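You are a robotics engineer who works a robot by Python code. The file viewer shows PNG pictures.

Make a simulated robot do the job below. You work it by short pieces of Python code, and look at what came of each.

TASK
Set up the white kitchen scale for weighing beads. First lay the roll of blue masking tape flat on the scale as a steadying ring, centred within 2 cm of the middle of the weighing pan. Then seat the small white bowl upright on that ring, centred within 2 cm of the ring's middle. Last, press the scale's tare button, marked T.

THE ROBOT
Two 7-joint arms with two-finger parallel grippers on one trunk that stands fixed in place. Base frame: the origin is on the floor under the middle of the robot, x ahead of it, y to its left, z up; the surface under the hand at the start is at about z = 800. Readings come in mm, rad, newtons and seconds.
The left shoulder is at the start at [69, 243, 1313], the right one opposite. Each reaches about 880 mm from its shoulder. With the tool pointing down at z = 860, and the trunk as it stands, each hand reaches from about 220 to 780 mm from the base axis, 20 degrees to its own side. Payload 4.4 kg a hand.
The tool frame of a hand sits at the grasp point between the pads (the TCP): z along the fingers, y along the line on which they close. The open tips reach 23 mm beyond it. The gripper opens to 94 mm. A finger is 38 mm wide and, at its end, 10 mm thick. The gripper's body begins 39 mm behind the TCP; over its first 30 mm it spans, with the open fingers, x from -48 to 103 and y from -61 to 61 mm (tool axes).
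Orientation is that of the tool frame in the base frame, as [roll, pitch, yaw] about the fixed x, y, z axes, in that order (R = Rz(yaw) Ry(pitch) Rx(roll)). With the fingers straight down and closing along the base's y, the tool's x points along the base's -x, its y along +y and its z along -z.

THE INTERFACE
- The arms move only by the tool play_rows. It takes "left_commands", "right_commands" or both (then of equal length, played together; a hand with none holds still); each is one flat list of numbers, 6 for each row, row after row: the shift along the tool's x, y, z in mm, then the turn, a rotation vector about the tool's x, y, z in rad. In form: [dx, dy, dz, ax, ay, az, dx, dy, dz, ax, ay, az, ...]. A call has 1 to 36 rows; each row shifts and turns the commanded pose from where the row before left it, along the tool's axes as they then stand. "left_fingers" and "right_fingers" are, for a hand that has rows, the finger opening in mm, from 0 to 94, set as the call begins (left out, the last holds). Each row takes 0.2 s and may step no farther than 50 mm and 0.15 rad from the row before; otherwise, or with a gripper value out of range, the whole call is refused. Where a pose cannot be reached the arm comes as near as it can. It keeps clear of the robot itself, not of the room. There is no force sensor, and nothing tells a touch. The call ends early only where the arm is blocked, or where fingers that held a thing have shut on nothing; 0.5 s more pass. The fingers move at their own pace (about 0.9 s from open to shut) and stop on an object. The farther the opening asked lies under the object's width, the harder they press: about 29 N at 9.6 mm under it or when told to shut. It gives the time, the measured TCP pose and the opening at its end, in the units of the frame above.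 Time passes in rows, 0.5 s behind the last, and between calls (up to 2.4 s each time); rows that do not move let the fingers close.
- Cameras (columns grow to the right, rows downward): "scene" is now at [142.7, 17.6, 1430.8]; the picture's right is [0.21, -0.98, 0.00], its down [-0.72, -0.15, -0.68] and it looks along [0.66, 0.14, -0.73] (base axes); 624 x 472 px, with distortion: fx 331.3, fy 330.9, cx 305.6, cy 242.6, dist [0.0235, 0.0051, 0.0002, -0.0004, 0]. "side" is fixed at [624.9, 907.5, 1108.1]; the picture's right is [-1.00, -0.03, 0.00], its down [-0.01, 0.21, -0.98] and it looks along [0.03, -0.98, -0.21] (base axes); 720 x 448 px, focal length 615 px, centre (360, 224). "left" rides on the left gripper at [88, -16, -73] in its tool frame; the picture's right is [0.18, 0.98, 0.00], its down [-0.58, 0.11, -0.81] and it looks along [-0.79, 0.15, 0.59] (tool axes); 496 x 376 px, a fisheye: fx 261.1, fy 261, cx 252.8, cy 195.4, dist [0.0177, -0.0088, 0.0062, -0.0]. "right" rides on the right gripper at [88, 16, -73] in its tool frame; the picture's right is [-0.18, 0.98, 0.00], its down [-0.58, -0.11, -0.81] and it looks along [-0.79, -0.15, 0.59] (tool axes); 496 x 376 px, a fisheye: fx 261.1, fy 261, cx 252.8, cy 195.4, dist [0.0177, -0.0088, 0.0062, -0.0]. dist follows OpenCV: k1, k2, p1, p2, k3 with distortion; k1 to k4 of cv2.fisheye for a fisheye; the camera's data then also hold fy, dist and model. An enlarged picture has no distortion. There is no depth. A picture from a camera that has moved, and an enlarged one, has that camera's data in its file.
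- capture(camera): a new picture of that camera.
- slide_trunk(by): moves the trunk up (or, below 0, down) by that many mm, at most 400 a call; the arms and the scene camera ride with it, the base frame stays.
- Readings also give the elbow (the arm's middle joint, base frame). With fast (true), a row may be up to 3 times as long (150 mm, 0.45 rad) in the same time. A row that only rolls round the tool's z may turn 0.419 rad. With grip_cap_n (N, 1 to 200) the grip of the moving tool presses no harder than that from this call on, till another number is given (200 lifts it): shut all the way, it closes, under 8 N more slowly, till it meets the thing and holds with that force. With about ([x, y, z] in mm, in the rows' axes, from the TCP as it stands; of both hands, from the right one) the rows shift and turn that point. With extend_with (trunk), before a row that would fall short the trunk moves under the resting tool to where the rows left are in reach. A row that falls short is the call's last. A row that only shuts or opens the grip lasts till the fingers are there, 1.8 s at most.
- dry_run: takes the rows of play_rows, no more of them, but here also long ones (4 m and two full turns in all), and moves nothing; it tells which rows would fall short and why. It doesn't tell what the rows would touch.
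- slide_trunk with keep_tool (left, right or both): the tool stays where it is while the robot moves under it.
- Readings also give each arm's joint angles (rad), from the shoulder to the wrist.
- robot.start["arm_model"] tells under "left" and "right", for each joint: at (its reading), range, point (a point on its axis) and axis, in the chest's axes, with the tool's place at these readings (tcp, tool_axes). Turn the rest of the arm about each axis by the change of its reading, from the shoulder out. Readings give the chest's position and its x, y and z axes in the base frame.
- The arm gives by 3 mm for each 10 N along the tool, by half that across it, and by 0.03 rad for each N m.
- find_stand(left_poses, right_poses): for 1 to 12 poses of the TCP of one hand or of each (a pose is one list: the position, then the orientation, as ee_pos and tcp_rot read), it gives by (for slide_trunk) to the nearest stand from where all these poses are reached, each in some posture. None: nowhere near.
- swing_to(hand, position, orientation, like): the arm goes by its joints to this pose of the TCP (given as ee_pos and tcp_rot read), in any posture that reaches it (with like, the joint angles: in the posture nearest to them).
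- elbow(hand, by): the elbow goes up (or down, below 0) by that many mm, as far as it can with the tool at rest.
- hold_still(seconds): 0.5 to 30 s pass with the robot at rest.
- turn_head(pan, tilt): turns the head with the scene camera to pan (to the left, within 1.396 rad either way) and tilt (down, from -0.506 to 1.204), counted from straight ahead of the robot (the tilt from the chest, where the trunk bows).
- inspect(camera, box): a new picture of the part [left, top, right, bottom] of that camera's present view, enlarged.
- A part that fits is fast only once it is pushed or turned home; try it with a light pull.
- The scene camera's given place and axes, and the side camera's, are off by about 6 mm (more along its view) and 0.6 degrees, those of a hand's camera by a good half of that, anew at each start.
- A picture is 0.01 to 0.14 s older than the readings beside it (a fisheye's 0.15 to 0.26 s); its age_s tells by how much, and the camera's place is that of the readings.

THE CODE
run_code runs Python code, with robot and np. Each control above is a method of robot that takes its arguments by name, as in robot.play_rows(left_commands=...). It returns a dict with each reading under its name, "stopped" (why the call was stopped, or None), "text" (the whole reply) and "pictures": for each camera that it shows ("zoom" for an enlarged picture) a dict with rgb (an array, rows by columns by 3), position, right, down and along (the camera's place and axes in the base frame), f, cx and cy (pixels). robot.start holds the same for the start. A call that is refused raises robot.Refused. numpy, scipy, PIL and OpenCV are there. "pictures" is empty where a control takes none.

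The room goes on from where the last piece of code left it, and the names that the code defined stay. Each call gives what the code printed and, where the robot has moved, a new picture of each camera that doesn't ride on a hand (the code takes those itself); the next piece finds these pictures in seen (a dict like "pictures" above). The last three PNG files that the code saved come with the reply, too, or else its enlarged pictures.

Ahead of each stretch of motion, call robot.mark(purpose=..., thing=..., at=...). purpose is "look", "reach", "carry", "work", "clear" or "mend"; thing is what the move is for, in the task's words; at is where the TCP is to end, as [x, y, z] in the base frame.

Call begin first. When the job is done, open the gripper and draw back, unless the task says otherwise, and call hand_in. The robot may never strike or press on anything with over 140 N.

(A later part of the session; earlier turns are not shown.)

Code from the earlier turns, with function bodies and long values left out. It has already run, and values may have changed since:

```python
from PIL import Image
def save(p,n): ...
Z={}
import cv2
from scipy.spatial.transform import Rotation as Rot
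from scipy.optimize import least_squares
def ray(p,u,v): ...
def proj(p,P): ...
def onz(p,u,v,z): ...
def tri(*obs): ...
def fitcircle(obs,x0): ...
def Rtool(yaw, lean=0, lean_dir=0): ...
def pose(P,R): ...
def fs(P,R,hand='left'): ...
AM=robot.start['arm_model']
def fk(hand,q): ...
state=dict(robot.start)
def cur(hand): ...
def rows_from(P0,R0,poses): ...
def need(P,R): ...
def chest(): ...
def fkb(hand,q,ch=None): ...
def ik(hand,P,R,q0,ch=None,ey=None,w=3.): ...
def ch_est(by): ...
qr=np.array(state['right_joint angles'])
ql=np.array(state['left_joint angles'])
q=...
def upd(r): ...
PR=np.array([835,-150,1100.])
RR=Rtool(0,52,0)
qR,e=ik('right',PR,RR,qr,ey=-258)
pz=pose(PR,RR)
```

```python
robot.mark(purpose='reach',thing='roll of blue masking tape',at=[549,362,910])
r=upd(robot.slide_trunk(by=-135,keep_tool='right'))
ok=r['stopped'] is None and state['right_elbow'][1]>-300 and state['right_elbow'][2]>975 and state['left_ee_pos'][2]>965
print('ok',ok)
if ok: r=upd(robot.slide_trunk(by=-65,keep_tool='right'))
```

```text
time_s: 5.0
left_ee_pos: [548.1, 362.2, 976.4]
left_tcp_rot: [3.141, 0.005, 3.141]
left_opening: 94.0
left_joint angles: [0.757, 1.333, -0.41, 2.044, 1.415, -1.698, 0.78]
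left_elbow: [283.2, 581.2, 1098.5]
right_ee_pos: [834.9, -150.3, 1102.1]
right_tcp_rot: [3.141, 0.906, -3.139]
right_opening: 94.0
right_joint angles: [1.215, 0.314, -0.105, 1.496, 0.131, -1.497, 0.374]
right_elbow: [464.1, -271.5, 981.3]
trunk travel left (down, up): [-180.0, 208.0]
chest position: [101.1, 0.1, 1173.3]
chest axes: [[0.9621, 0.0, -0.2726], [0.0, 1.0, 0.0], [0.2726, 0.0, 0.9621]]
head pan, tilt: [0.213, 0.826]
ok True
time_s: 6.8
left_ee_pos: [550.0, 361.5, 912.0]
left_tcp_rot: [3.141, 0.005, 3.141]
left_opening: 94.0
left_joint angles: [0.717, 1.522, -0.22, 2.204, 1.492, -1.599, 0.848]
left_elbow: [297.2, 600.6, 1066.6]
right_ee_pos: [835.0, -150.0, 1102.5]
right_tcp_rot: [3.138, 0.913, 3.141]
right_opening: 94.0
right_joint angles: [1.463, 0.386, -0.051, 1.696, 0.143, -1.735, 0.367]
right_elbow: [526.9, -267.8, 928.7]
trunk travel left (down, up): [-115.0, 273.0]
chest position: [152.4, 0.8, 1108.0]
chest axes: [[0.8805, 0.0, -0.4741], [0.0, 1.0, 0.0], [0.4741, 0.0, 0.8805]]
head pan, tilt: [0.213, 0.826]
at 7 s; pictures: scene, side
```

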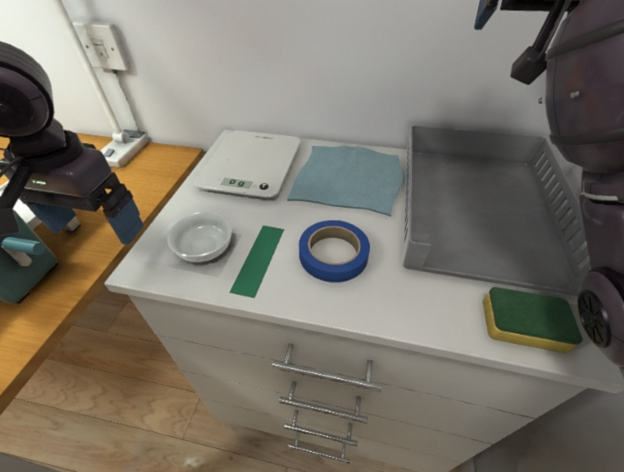

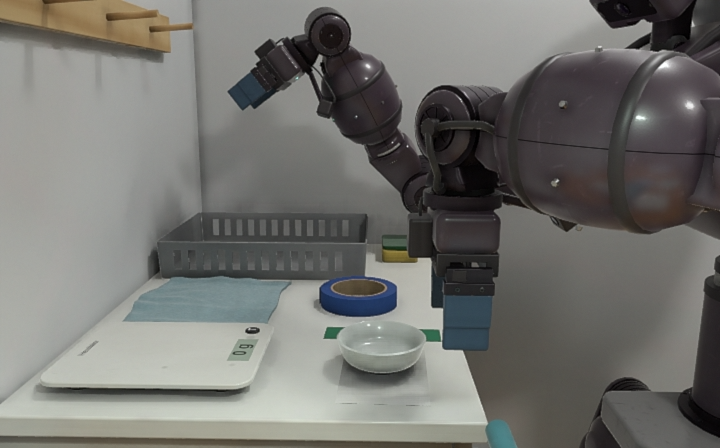

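```python
from scipy.interpolate import PchipInterpolator
def plan(way,v=36.,w=0.12,nmin=2,hand='left'):
    P0,R0=cur(hand)
    Ps=np.array([P0]+[np.array(p,float) for p,_ in way]);Rs=[R0]+[r for _,r in way]
    rv=np.array([Rot.from_matrix(R0.T@r).as_rotvec() for r in Rs])
    vs=v if np.ndim(v) else [v]*len(way)
    d=[max(np.linalg.norm(Ps[i+1]-Ps[i])/vs[i],np.linalg.norm(rv[i+1]-rv[i])/w,1e-3) for i in range(len(way))]
    t=np.concatenate([[0],np.cumsum(d)]);f=PchipInterpolator(t,np.hstack([Ps,rv]))
    n=max(nmin,int(np.ceil(t[-1]+1)))
    while True:
        wt=np.ones(n)
        if n>2: wt[0]=wt[-1]=0.45
        X=f(np.cumsum(wt)/wt.sum()*t[-1])
        poses=[(x[:3],R0@Rot.from_rotvec(x[3:]).as_matrix()) for x in X]
        rows=rows_from(P0,R0,poses);A=np.array(rows).reshape(-1,6)
        if np.linalg.norm(A[:,:3],axis=1).max()<49 and np.linalg.norm(A[:,3:],axis=1).max()<0.147:return rows
        n+=1
def brief(r):
    state.update({k:v for k,v in r.items() if k!='pictures'})
    print('stopped',r['stopped'],'t',r['time_s'],'L',r['left_ee_pos'],r['left_tcp_rot'],'open',r['left_opening'],'\n q',r['left_joint angles'],'elbL',r['left_elbow'],'elbR',r['right_elbow'],'chest',r['chest position']);return r
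def go(way,v=36.,w=0.12,nmin=2,**kw):
    rows=plan(way,v,w,nmin)
    t=robot.dry_run(left_commands=rows)['text']
    assert 'every row is in reach' in t,t
    return brief(robot.play_rows(left_commands=rows,**kw))
def zoom(n,c,b,sv=True):
    p=robot.inspect(camera=c,box=[int(x) for x in b])['pictures']['zoom'];Z[n]=p
    if sv:save(p,n+'.png')
    return p
def cap(n,c,sv=True):
    p=robot.capture(camera=c)['pictures'][c];Z[n]=p
    if sv:save(p,n+'.png')
    return p
zoom('s2_tape','scene',[285,210,385,290]);zoom('s2_bowl','scene',[150,200,255,285],False);zoom('s2_scale','scene',[185,120,310,205],False)
print(robot.dry_run(left_commands=rows_from(*cur('left'),[([604,45,880],Rtool(-90)),([604,45,828],Rtool(-90)),([700,150,890],Rtool(-90)),([830,254,846],Rtool(-90))]))['text'])
robot.mark(purpose='reach',thing='roll of blue masking tape',at=[604,45,828])
r=go([([590,130,905],Rtool(-70)),([604,45,878],Rtool(-90))],left_fingers=52)
cap('l1','left')
```

```text
every row is in reach
stopped None t 10.4 L [606.0, 45.8, 879.4] [-3.136, 0.0, 1.577] open 51.8 
 q [1.578, 0.801, -1.04, 1.96, 1.321, -1.714, -0.126] elbL [531.4, 379.9, 999.0] elbR [526.9, -267.8, 928.7] chest [152.7, 0.9, 1107.7]
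at 10 s; pictures: scene, side, s2_tape.png, l1.png
```

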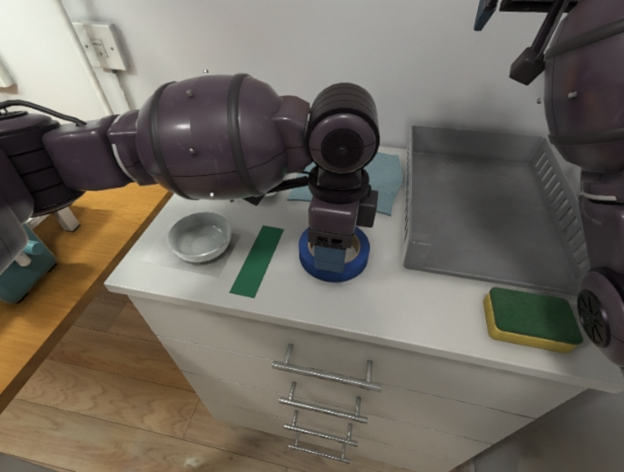

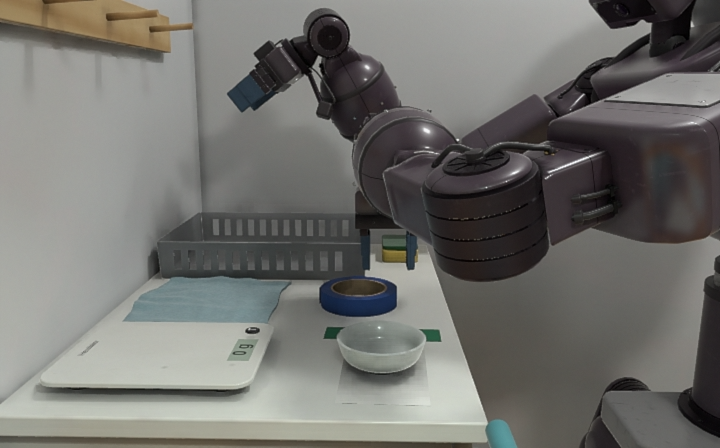

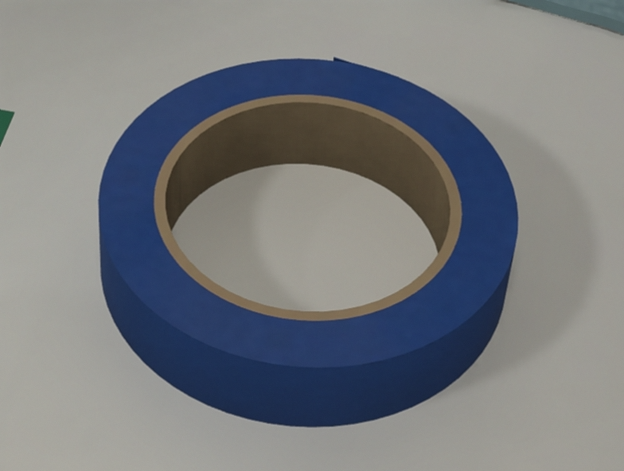

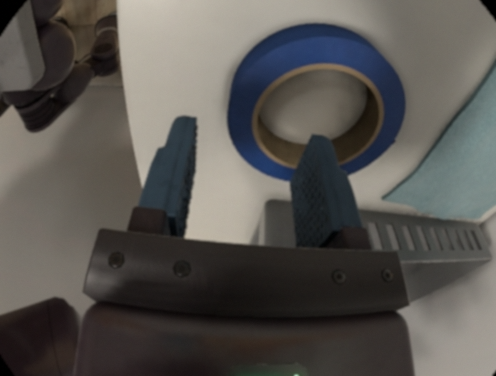

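```python
def fitR(obs,x0,Rr):
    def res(q): return [np.linalg.norm(onz(p,u,v,q[2])[:2]-q[:2])-Rr for p,pts in obs for u,v in pts]
    r=least_squares(res,x0); return r.x.round(1),np.round(r.fun,1)
def circ(c,r,n=72):
    a=np.linspace(0,2*np.pi,n,endpoint=False);return np.array(c)+r*np.stack([np.cos(a),np.sin(a),0*a],1)
def overlay(p,sets,name,s=2):
    im=cv2.resize(np.asarray(p['rgb']).astype(np.uint8),None,fx=s,fy=s,interpolation=cv2.INTER_CUBIC)
    for P in sets:
        for u,v in proj(p,P):
            if abs(u)<5e3 and abs(v)<5e3: cv2.circle(im,(int(round(u*s)),int(round(v*s))),1,(255,0,0),-1)
    Image.fromarray(im).save(name)
def tips():
    P,R=cur('left');o=state['left_opening']/2
    return np.array([P+R@np.array([x,sg*(o+t),23]) for x in (-19,0,19) for sg in (-1,1) for t in (0,10)])
o1=(Z['l1'],[(253,122),(320,63),(384,110),(278,163),(275,80),(365,77),(365,150)])
o2=(Z['s2_tape'],[(154,200),(462,214),(305,94),(313,321)])
print(fitR([o1],[650,45,826],41.1),fitR([o2],[650,45,826],41.1),fitcircle([o1,o2],[650,45,826,41]))
sets=[circ([649,45,826],41.1),circ([649,45,826],56),tips()]
overlay(Z['l1'],sets,'o1.png')
overlay(zoom('d2','side',[305,220,445,325],False),sets,'o2.png',1)
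overlay(zoom('s3','scene',[285,210,385,290],False),sets,'o3.png',1)
```

```text
(array([646.1,  46.5, 828.3]), array([-0.6,  0.4,  0.2,  0.4,  0.2, -0.4, -0.2])) (array([649.2,  48. , 824.8]), array([-0., -0.,  0.,  0.])) (array([645.4,  47.4, 829.4,  40.7]), array([-0.8,  0.2,  0.4,  0.5, -0. , -0.4,  0.2,  0.3, -0.3, -0.5,  0.3]))
at 10 s; pictures: o1.png, o2.png, o3.png
```

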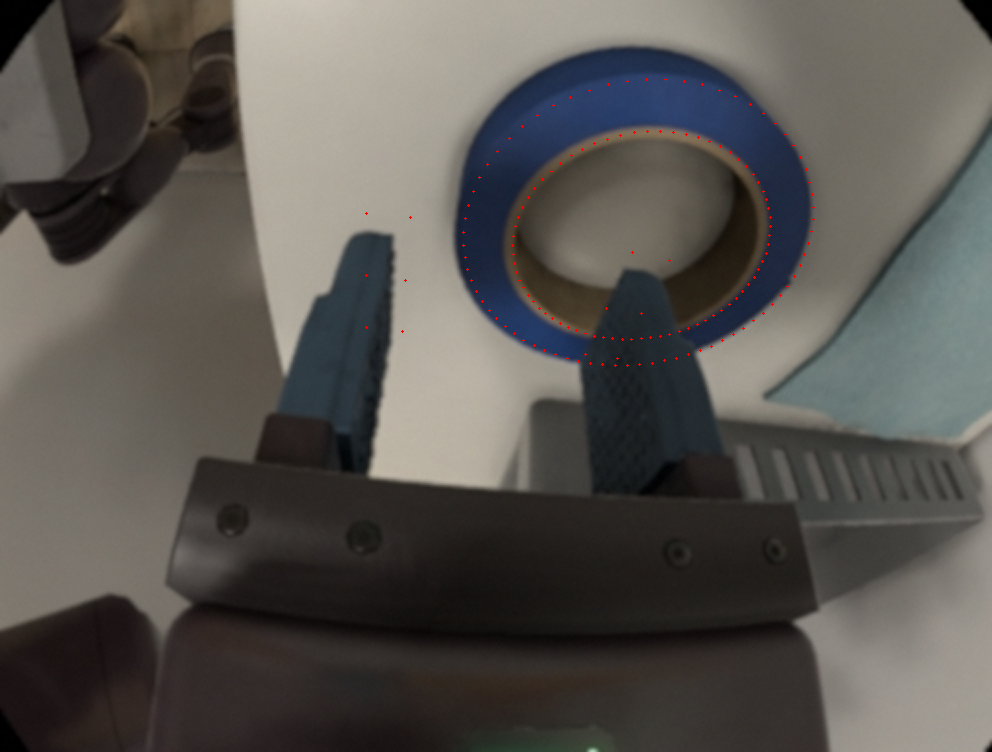

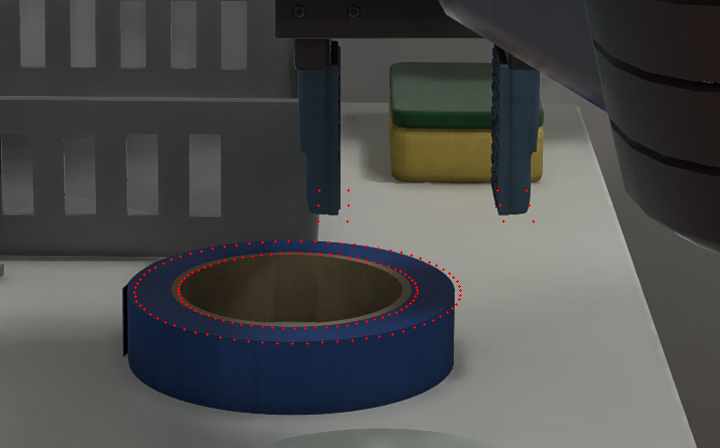

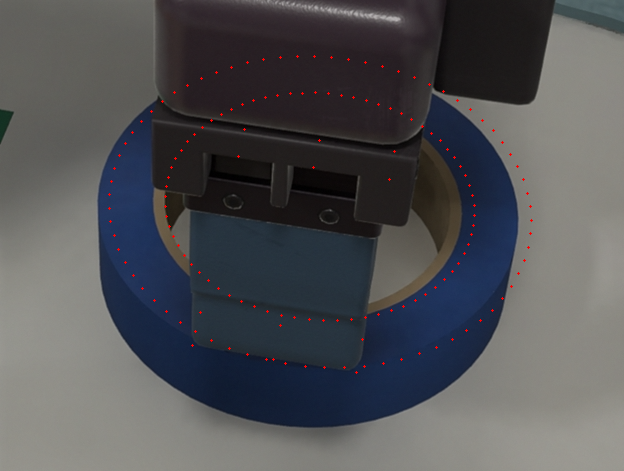

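```python
robot.mark(purpose='reach',thing='roll of blue masking tape',at=[604,46.5,828])
r=go([([604,46.5,828],Rtool(-90))],v=22)
r=brief(robot.play_rows(left_commands=[0.]*6,left_fingers=0))
cap('l2','left');zoom('d3','side',[305,220,445,325]);zoom('s3','scene',[285,210,385,300])
```

```text
stopped None t 11.8 L [600.7, 47.9, 826.5] [3.141, -0.001, 1.567] open 51.8 
 q [1.508, 0.784, -1.096, 1.939, 1.222, -1.648, -0.152] elbL [520.8, 383.5, 972.9] elbR [530.3, -270.4, 925.6] chest [152.8, 0.8, 1107.6]
stopped None t 12.5 L [600.6, 47.9, 826.3] [3.141, -0.001, 1.567] open 21.4 
 q [1.506, 0.785, -1.096, 1.939, 1.222, -1.648, -0.152] elbL [519.7, 383.0, 973.9] elbR [528.3, -270.7, 926.1] chest [152.8, 0.8, 1107.6]
at 13 s; pictures: scene, side, l2.png, d3.png, s3.png
```

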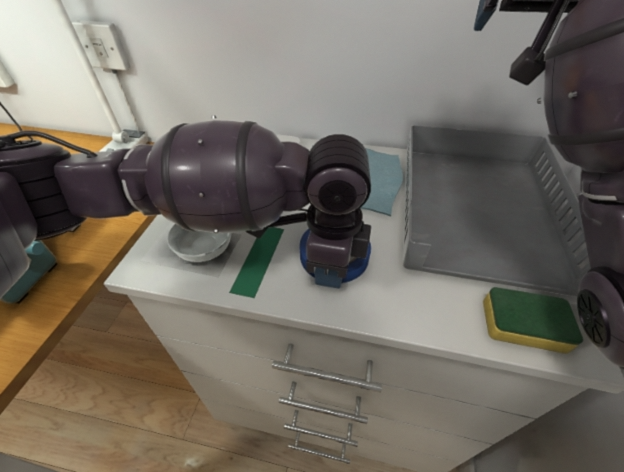

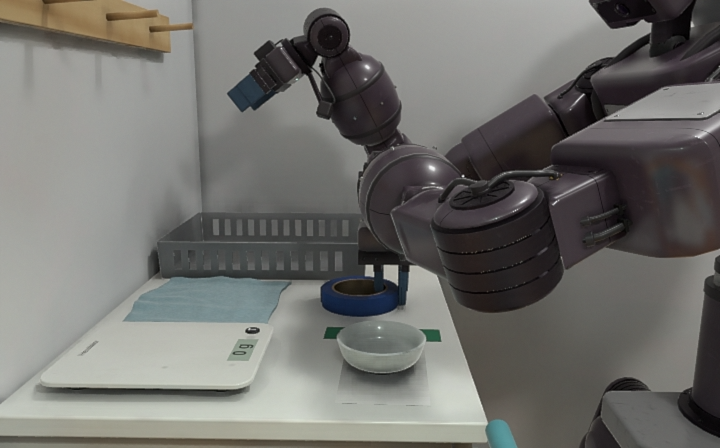

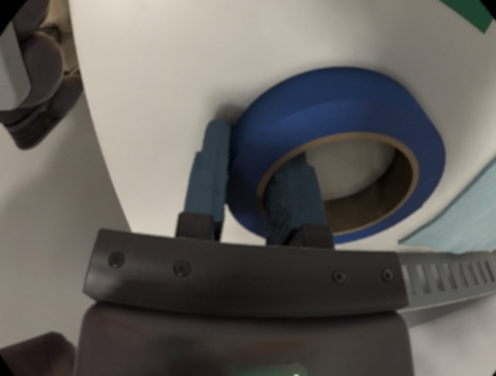

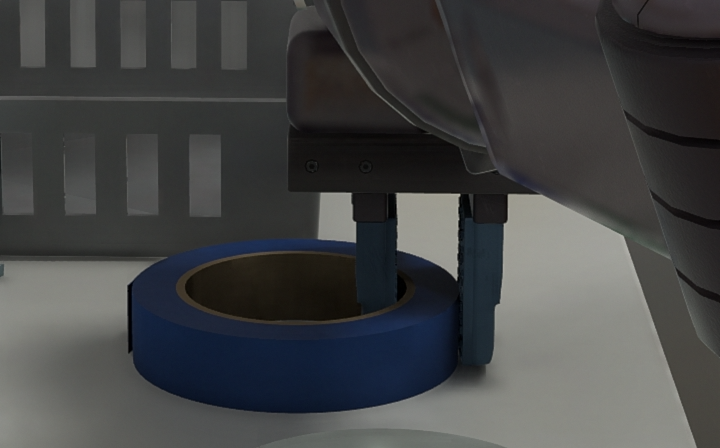

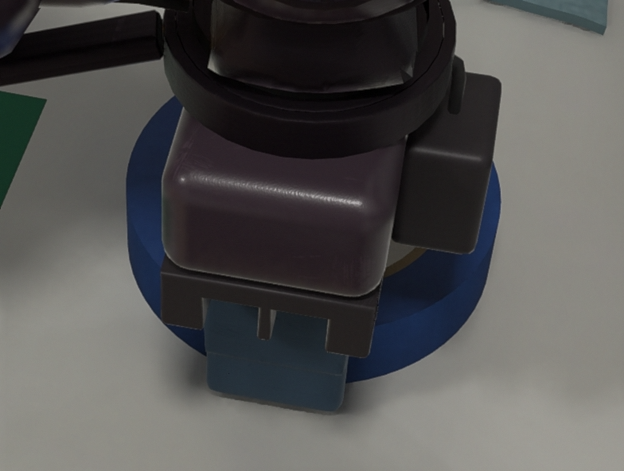

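```python
save(Z['s2_scale'],'s2_scale.png')
CMD=[np.array([601.5,46.7,826.5]),Rtool(-90)]
def meas(hand='left'):
    return np.array(state[hand+'_ee_pos'],float),Rot.from_euler('xyz',state[hand+'_tcp_rot']).as_matrix()
def cur(hand): return (CMD[0].copy(),CMD[1].copy()) if hand=='left' else meas(hand)
def go(way,v=36.,w=0.12,nmin=2,pre=0,**kw):
    rows=[0.]*6*pre+plan(way,v,w,nmin)
    t=robot.dry_run(left_commands=rows)['text']
    assert 'every row is in reach' in t,t
    r=brief(robot.play_rows(left_commands=rows,**kw))
    if r['stopped'] is None: CMD[0]=np.array(way[-1][0],float);CMD[1]=way[-1][1]
    else: CMD[0],CMD[1]=meas();print(r['text'])
    return r
def tips():
    P,R=meas('left');o=state['left_opening']/2
    return np.array([P+R@np.array([x,sg*(o+t),23]) for x in (-19,0,19) for sg in (-1,1) for t in (0,10)])
RT=Rtool(-90)
robot.mark(purpose='carry',thing='roll of blue masking tape',at=[825,255,844])
r=go([([606,51,868],RT),([715,150,892],RT),([812,244,882],RT),([825,255,864],RT)],v=[24,34,34,20])
cap('l3','left');zoom('d4','side',[30,250,290,420])
```

```text
stopped None t 15.6 L [825.6, 254.6, 862.1] [3.139, -0.001, 1.567] open 21.2 
 q [1.604, 0.925, -0.981, 1.192, 1.342, -1.571, -0.99] elbL [520.9, 418.9, 1034.2] elbR [530.0, -268.6, 925.2] chest [152.5, 0.7, 1108.0]
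at 16 s; pictures: scene, side, s2_scale.png, l3.png, d4.png
```

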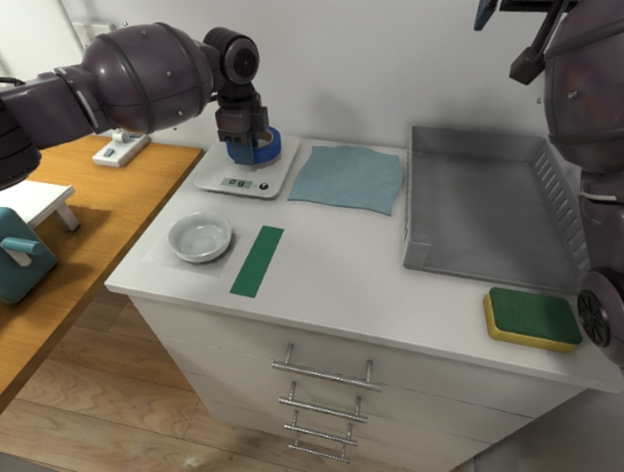

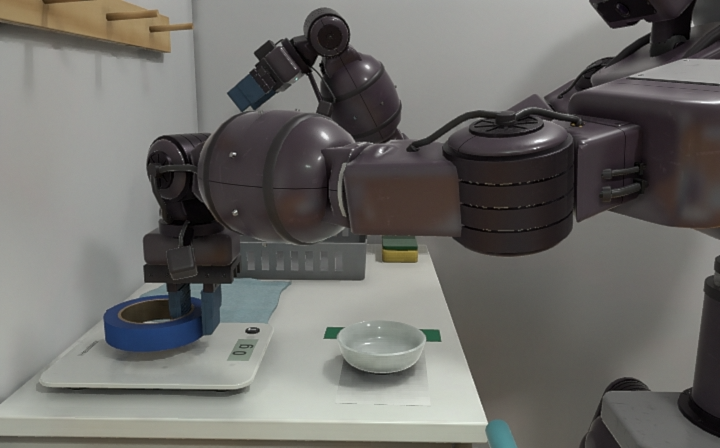

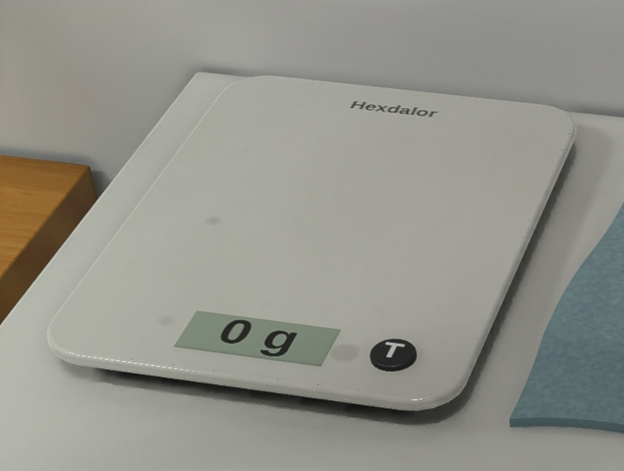

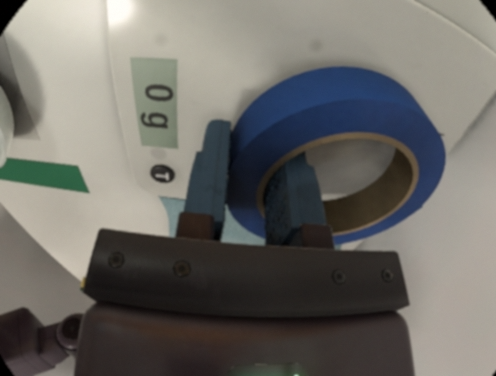

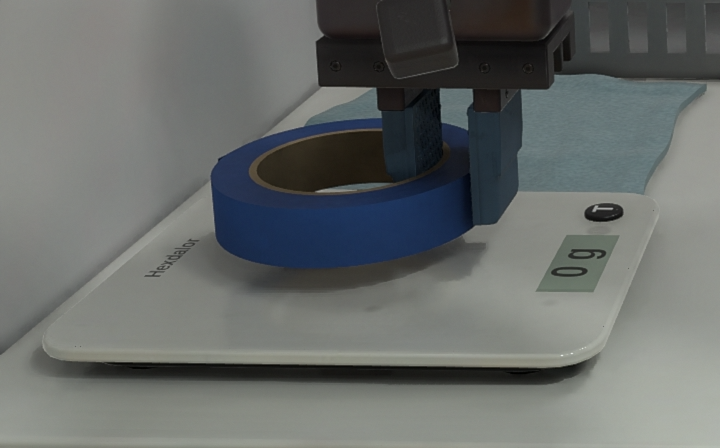

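```python
P,R=meas()
c=P+np.array([44.5,0,-0.3])
def rect(x0,x1,y0,y1,z,n=25):
    s=np.linspace(0,1,n)[:,None];C=np.array([[x0,y0,z],[x1,y0,z],[x1,y1,z],[x0,y1,z]],float)
    return np.vstack([C[i]*(1-s)+C[(i+1)%4]*s for i in range(4)])
sets=[circ(c,41.1),circ(c,56),circ(c-[0,0,25],56),rect(749,972,171,339,818)]
overlay(Z['d4'],sets,'o1.png',1);overlay(Z['l3'],sets,'o2.png',2)
overlay(zoom('s4','scene',[185,115,310,205],False),sets,'o3.png',1)
for uv in [(225,88),(52,328),(75,357),(420,405),(462,385),(574,132),(545,103),(265,75)]: print(onz(Z['s2_scale'],*uv,818))
print('T',tri((Z['s2_scale'],394,352),(Z['l3'],162,174)),tri((Z['s2_scale'],394,352),(Z['d4'],604,209)),onz(Z['l3'],162,174,820.5))
print('disp',tri((Z['s2_scale'],196,310),(Z['l3'],177,59)),tri((Z['s2_scale'],196,310),(Z['l3'],177,59),(Z['d4'],536,291)))
```

```text
[949.902 337.573 818.   ]
[763.235 337.142 818.   ]
[748.209 320.764 818.   ]
[748.48  184.295 818.   ]
[763.032 172.269 818.   ]
[946.426 171.166 818.   ]
[968.101 189.708 818.   ]
[965.109 323.604 818.   ]
T (array([772.5, 201.9, 820.9]), [0.7, 0.7]) (array([775.5, 201.8, 821.3]), [1.7, 1.7]) [772.031 202.179 820.5  ]
disp (array([784.2, 286.2, 819.2]), [0.3, 0.3]) (array([785.7, 286.7, 819.8]), [1.3, 1.5, 2.4])
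at 16 s; pictures: o1.png, o2.png, o3.png
```

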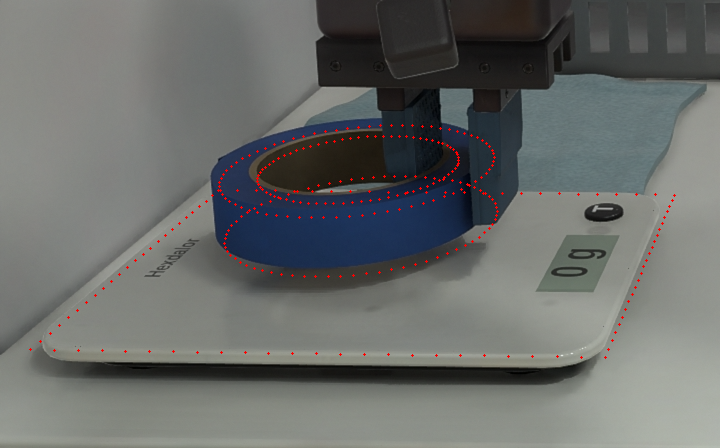

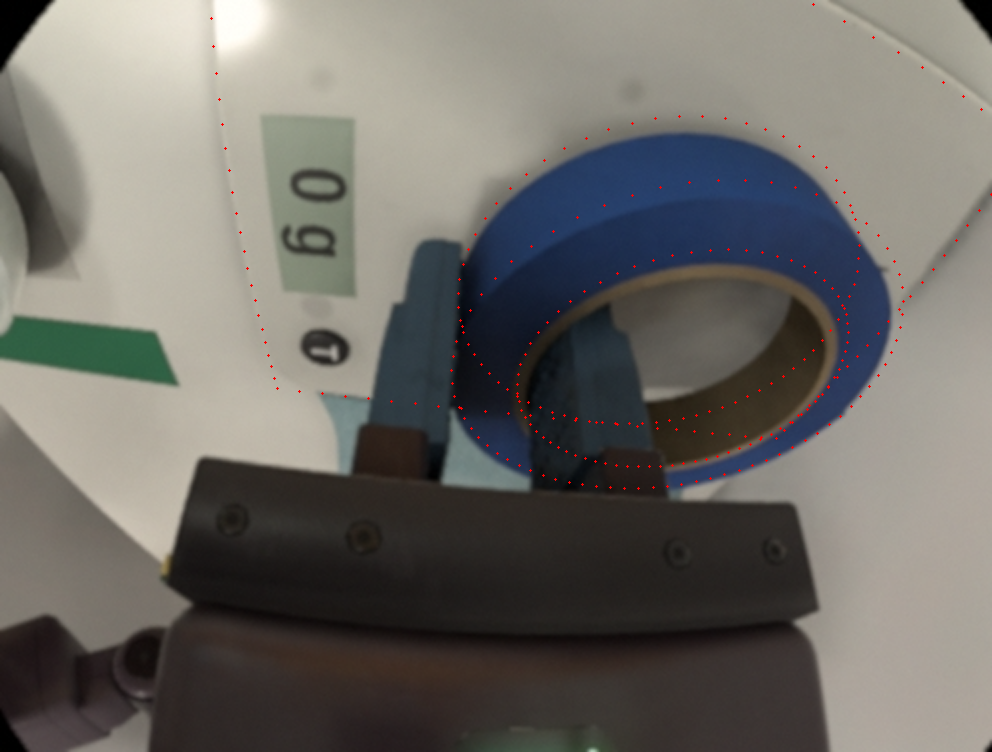

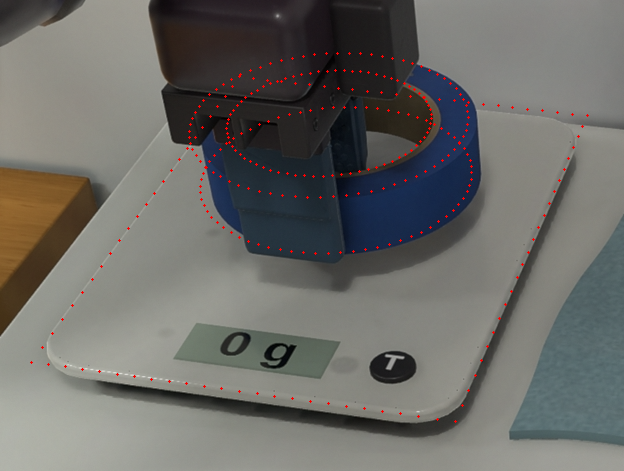

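```python
robot.mark(purpose='carry',thing='roll of blue masking tape',at=[822,258.5,845])
r=go([([822,258.5,845.3],RT)],v=9)
zoom('s5','scene',[185,115,310,205])
robot.mark(purpose='clear',thing='roll of blue masking tape',at=[822,258.5,895])
r=brief(robot.play_rows(left_commands=[0.]*6,left_fingers=42))
zoom('s6','scene',[185,115,310,205])
sil=[(154,140),(158,162),(165,185),(173,206),(183,225),(198,243),(215,257),(240,271),(270,282),(305,288),(345,290),(385,288),(420,283),(450,273),(478,257),(495,241),(510,220),(521,195),(530,168)]
for z in range(804,838,3):
    d=[np.linalg.norm(onz(Z['d_bowl'],u,v,z)[:2]-[619.3,254]) for u,v in sil];print(z,round(min(d),1),np.argmin(d))
overlay(Z['s2_bowl'],[circ([618,256,836],50)],'o1.png',1)
```

```text
stopped None t 17.0 L [823.1, 258.0, 844.4] [3.139, -0.001, 1.567] open 21.2 
 q [1.574, 0.925, -0.983, 1.196, 1.33, -1.546, -0.993] elbL [516.4, 420.6, 1022.5] elbR [530.0, -268.6, 925.2] chest [152.5, 0.8, 1108.0]
stopped None t 17.7 L [823.2, 258.0, 844.3] [3.141, -0.001, 1.567] open 42.0 
 q [1.576, 0.925, -0.983, 1.196, 1.33, -1.546, -0.993] elbL [516.4, 420.6, 1022.5] elbR [527.0, -268.6, 930.4] chest [152.5, 0.8, 1108.0]
804 24.2 10
807 30.4 10
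810 36.6 10
813 41.4 14
816 43.7 15
819 45.2 16
822 46.8 3
825 47.4 17
828 48.8 2
831 49.2 18
834 50.1 18
837 50.4 0
at 18 s; pictures: scene, side, s5.png, s6.png, o1.png
```

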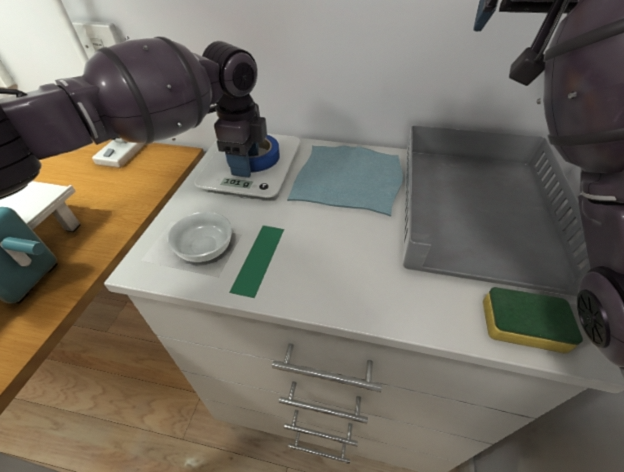

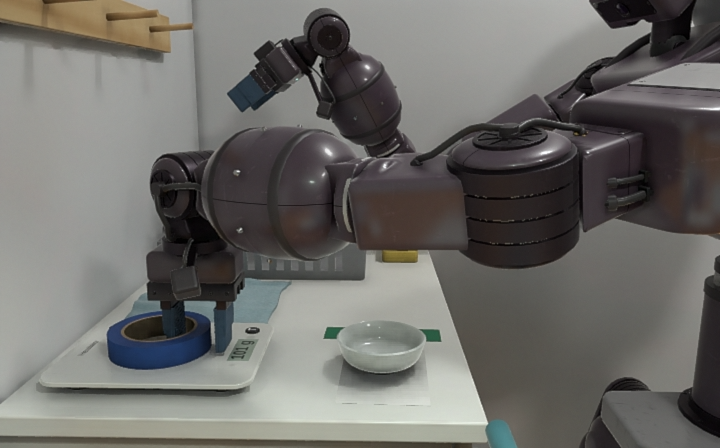

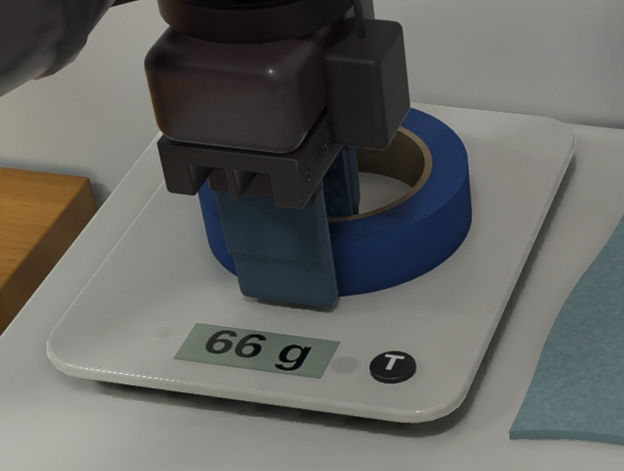

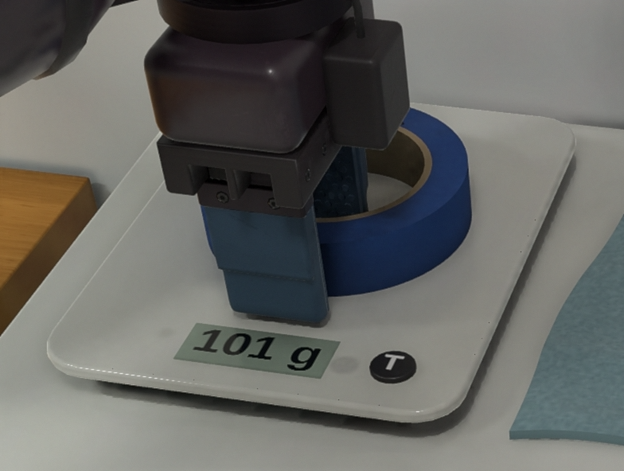

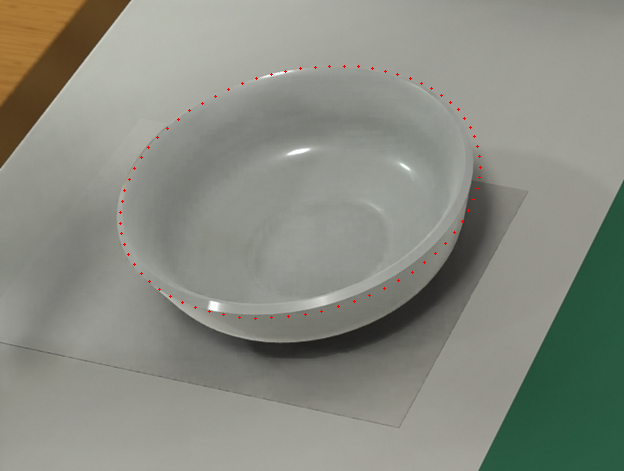

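```python
RB=Rtool(-90,16,0);zb=RB[:,2]
GB=np.array([569.3,257,842.])
print(robot.dry_run(left_commands=rows_from(*cur('left'),[([822,258.5,880],RT),(GB-35*zb,RB),(GB,RB),(GB+[10,0,60],RB),([818,254,900],RB),([818,254,874],RB)]))['text'])
robot.mark(purpose='reach',thing='small white bowl',at=GB.tolist())
r=go([([821.5,258.5,878],RT),([770,258,903],Rtool(-90,3,0)),([600,257,902],Rtool(-90,15,0)),(GB-36*zb,RB)],v=[22,32,38,26])
cap('l4','left',False)
sets=[circ([618,257,836],50),tips(),circ([867,254.5,843.5],56),circ([867,254.5,843.5],41.1)]
overlay(Z['l4'],sets,'o1.png')
overlay(zoom('d5','side',[315,280,495,410],False),sets,'o2.png',1)
overlay(zoom('d6','side',[30,270,290,420],False),sets,'o3.png',1)
```

```text
every row is in reach
stopped None t 20.4 L [560.4, 258.6, 877.2] [2.867, 0.0, 1.568] open 42.0 
 q [1.223, 1.461, -0.887, 2.377, 1.121, -1.382, -0.304] elbL [374.9, 570.4, 1071.6] elbR [527.0, -268.6, 930.4] chest [152.8, 0.9, 1107.6]
at 20 s; pictures: scene, side, o1.png, o2.png, o3.png
```

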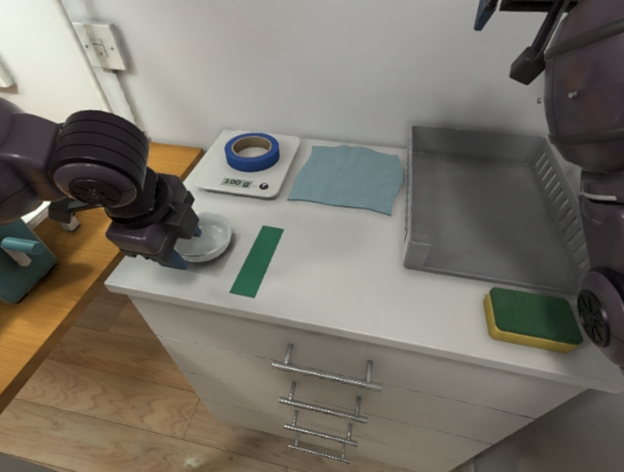

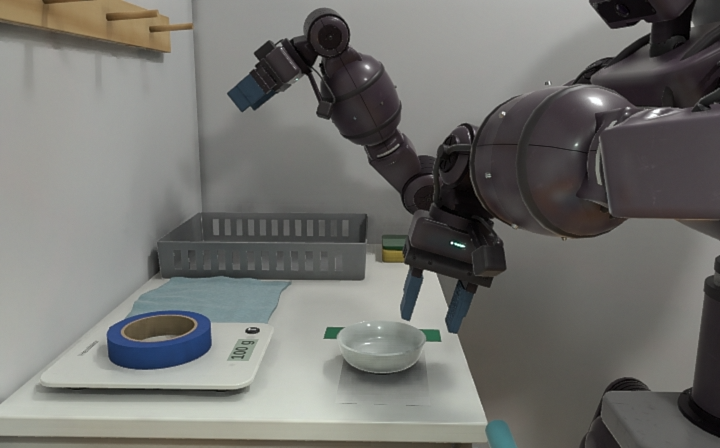

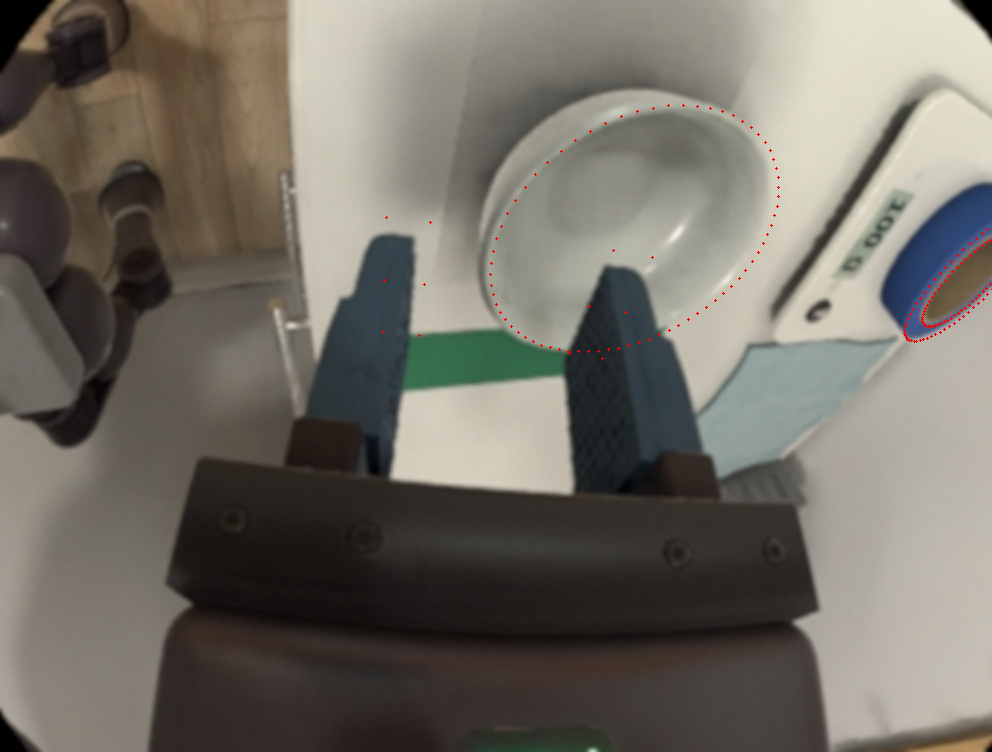

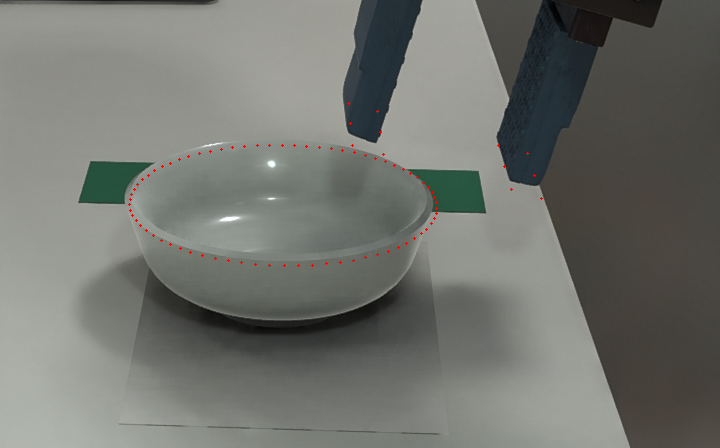

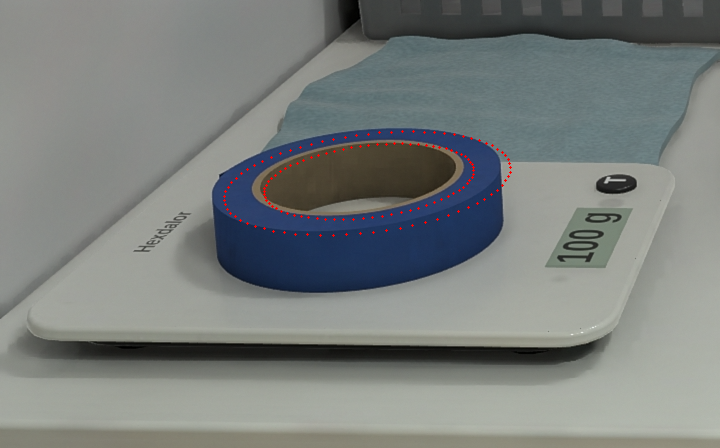

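```python
overlay(zoom('s7','scene',[185,115,310,205],False),sets+[rect(748,969,171,338,818.5)],'o1.png',1)
GB=np.array([569.3,256.3,841.])
robot.mark(purpose='reach',thing='small white bowl',at=GB.tolist())
r=go([(GB,RB)],v=16)
r=brief(robot.play_rows(left_commands=[0.]*6,left_fingers=0))
sets=[circ([618,257,836],50)]
overlay(cap('l5','left',False),sets,'o2.png')
overlay(zoom('d7','side',[315,280,495,410],False),sets,'o3.png',1)
```

```text
stopped None t 21.5 L [572.1, 257.2, 838.4] [2.868, -0.003, 1.567] open 42.0 
 q [1.199, 1.412, -0.949, 2.316, 1.035, -1.339, -0.312] elbL [379.5, 565.8, 1051.1] elbR [530.4, -273.8, 926.6] chest [153.0, -0.5, 1107.3]
stopped None t 22.6 L [570.6, 256.2, 843.3] [2.842, -0.001, 1.568] open 8.3 
 q [1.196, 1.414, -0.946, 2.325, 1.012, -1.333, -0.302] elbL [378.5, 564.5, 1056.4] elbR [529.3, -269.8, 926.8] chest [152.5, -0.8, 1107.4]
at 23 s; pictures: scene, side, o1.png, o2.png, o3.png
```

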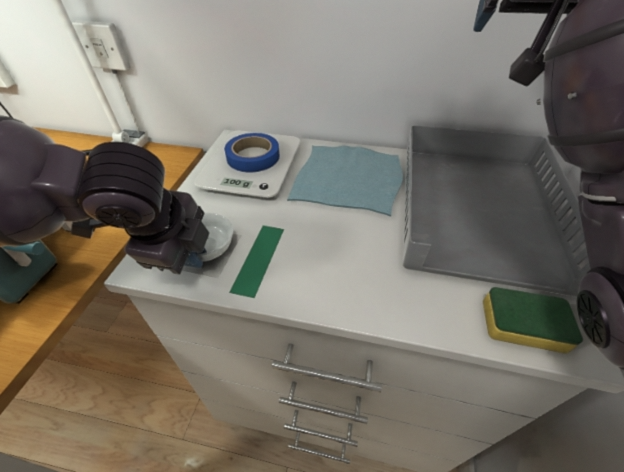

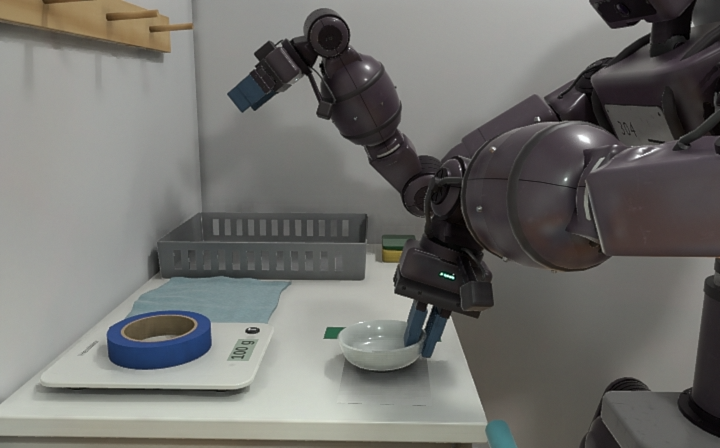

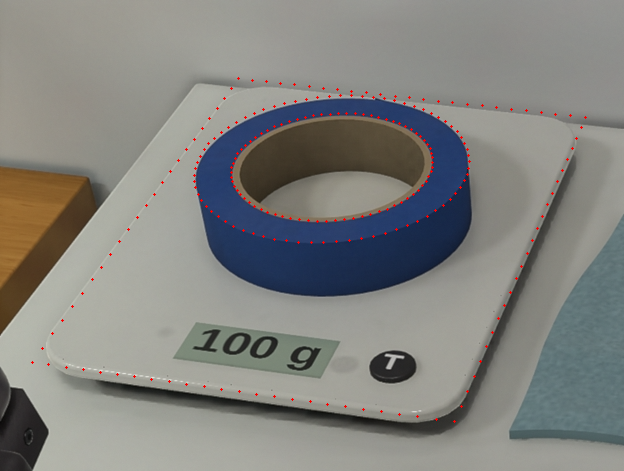

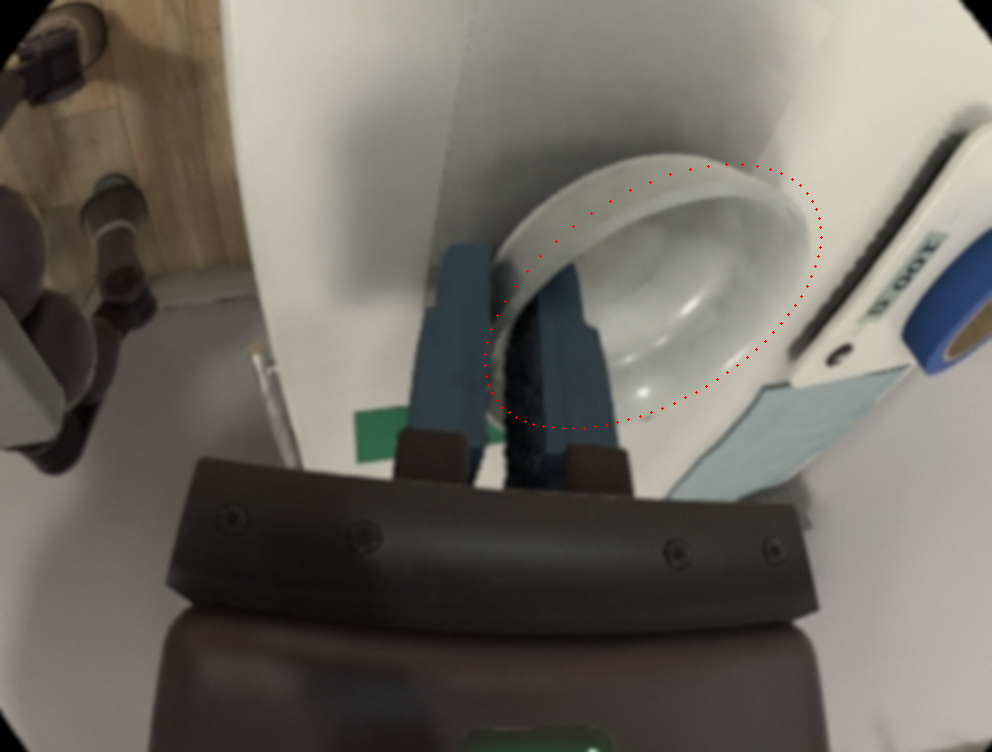

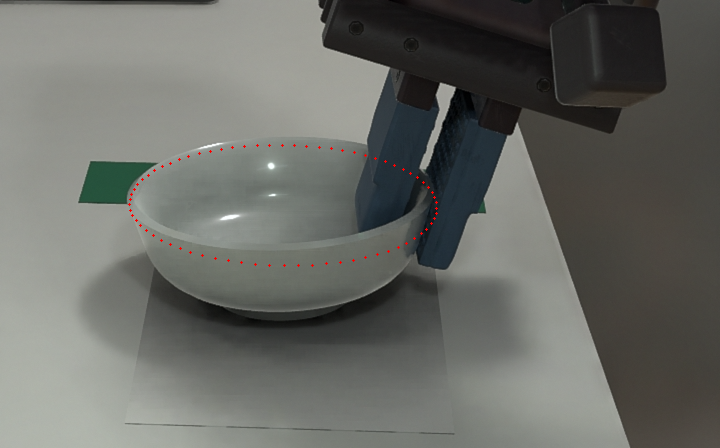

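```python
robot.mark(purpose='carry',thing='small white bowl',at=[819,255,874])
r=go([([571,256.3,878],RB),([640,256,918],RB),([785,255.5,920],RB),([819,255.5,900],RB)],v=[18,28,32,22])
sets=[circ([867,254.5,895],50),circ([867,254.5,843.5],41.1)]
overlay(cap('l6','left',False),sets,'o1.png')
overlay(zoom('d8','side',[70,255,260,380],False),sets,'o2.png',1)
overlay(zoom('s8','scene',[200,100,300,185],False),sets,'o3.png',1)
```

```text
stopped None t 25.7 L [821.0, 256.6, 898.5] [2.862, -0.002, 1.57] open 8.2 
 q [1.559, 1.056, -0.937, 1.466, 1.201, -1.417, -0.841] elbL [496.1, 461.3, 1044.1] elbR [530.9, -267.9, 927.9] chest [152.7, -0.5, 1107.5]
at 26 s; pictures: scene, side, o1.png, o2.png, o3.png
```

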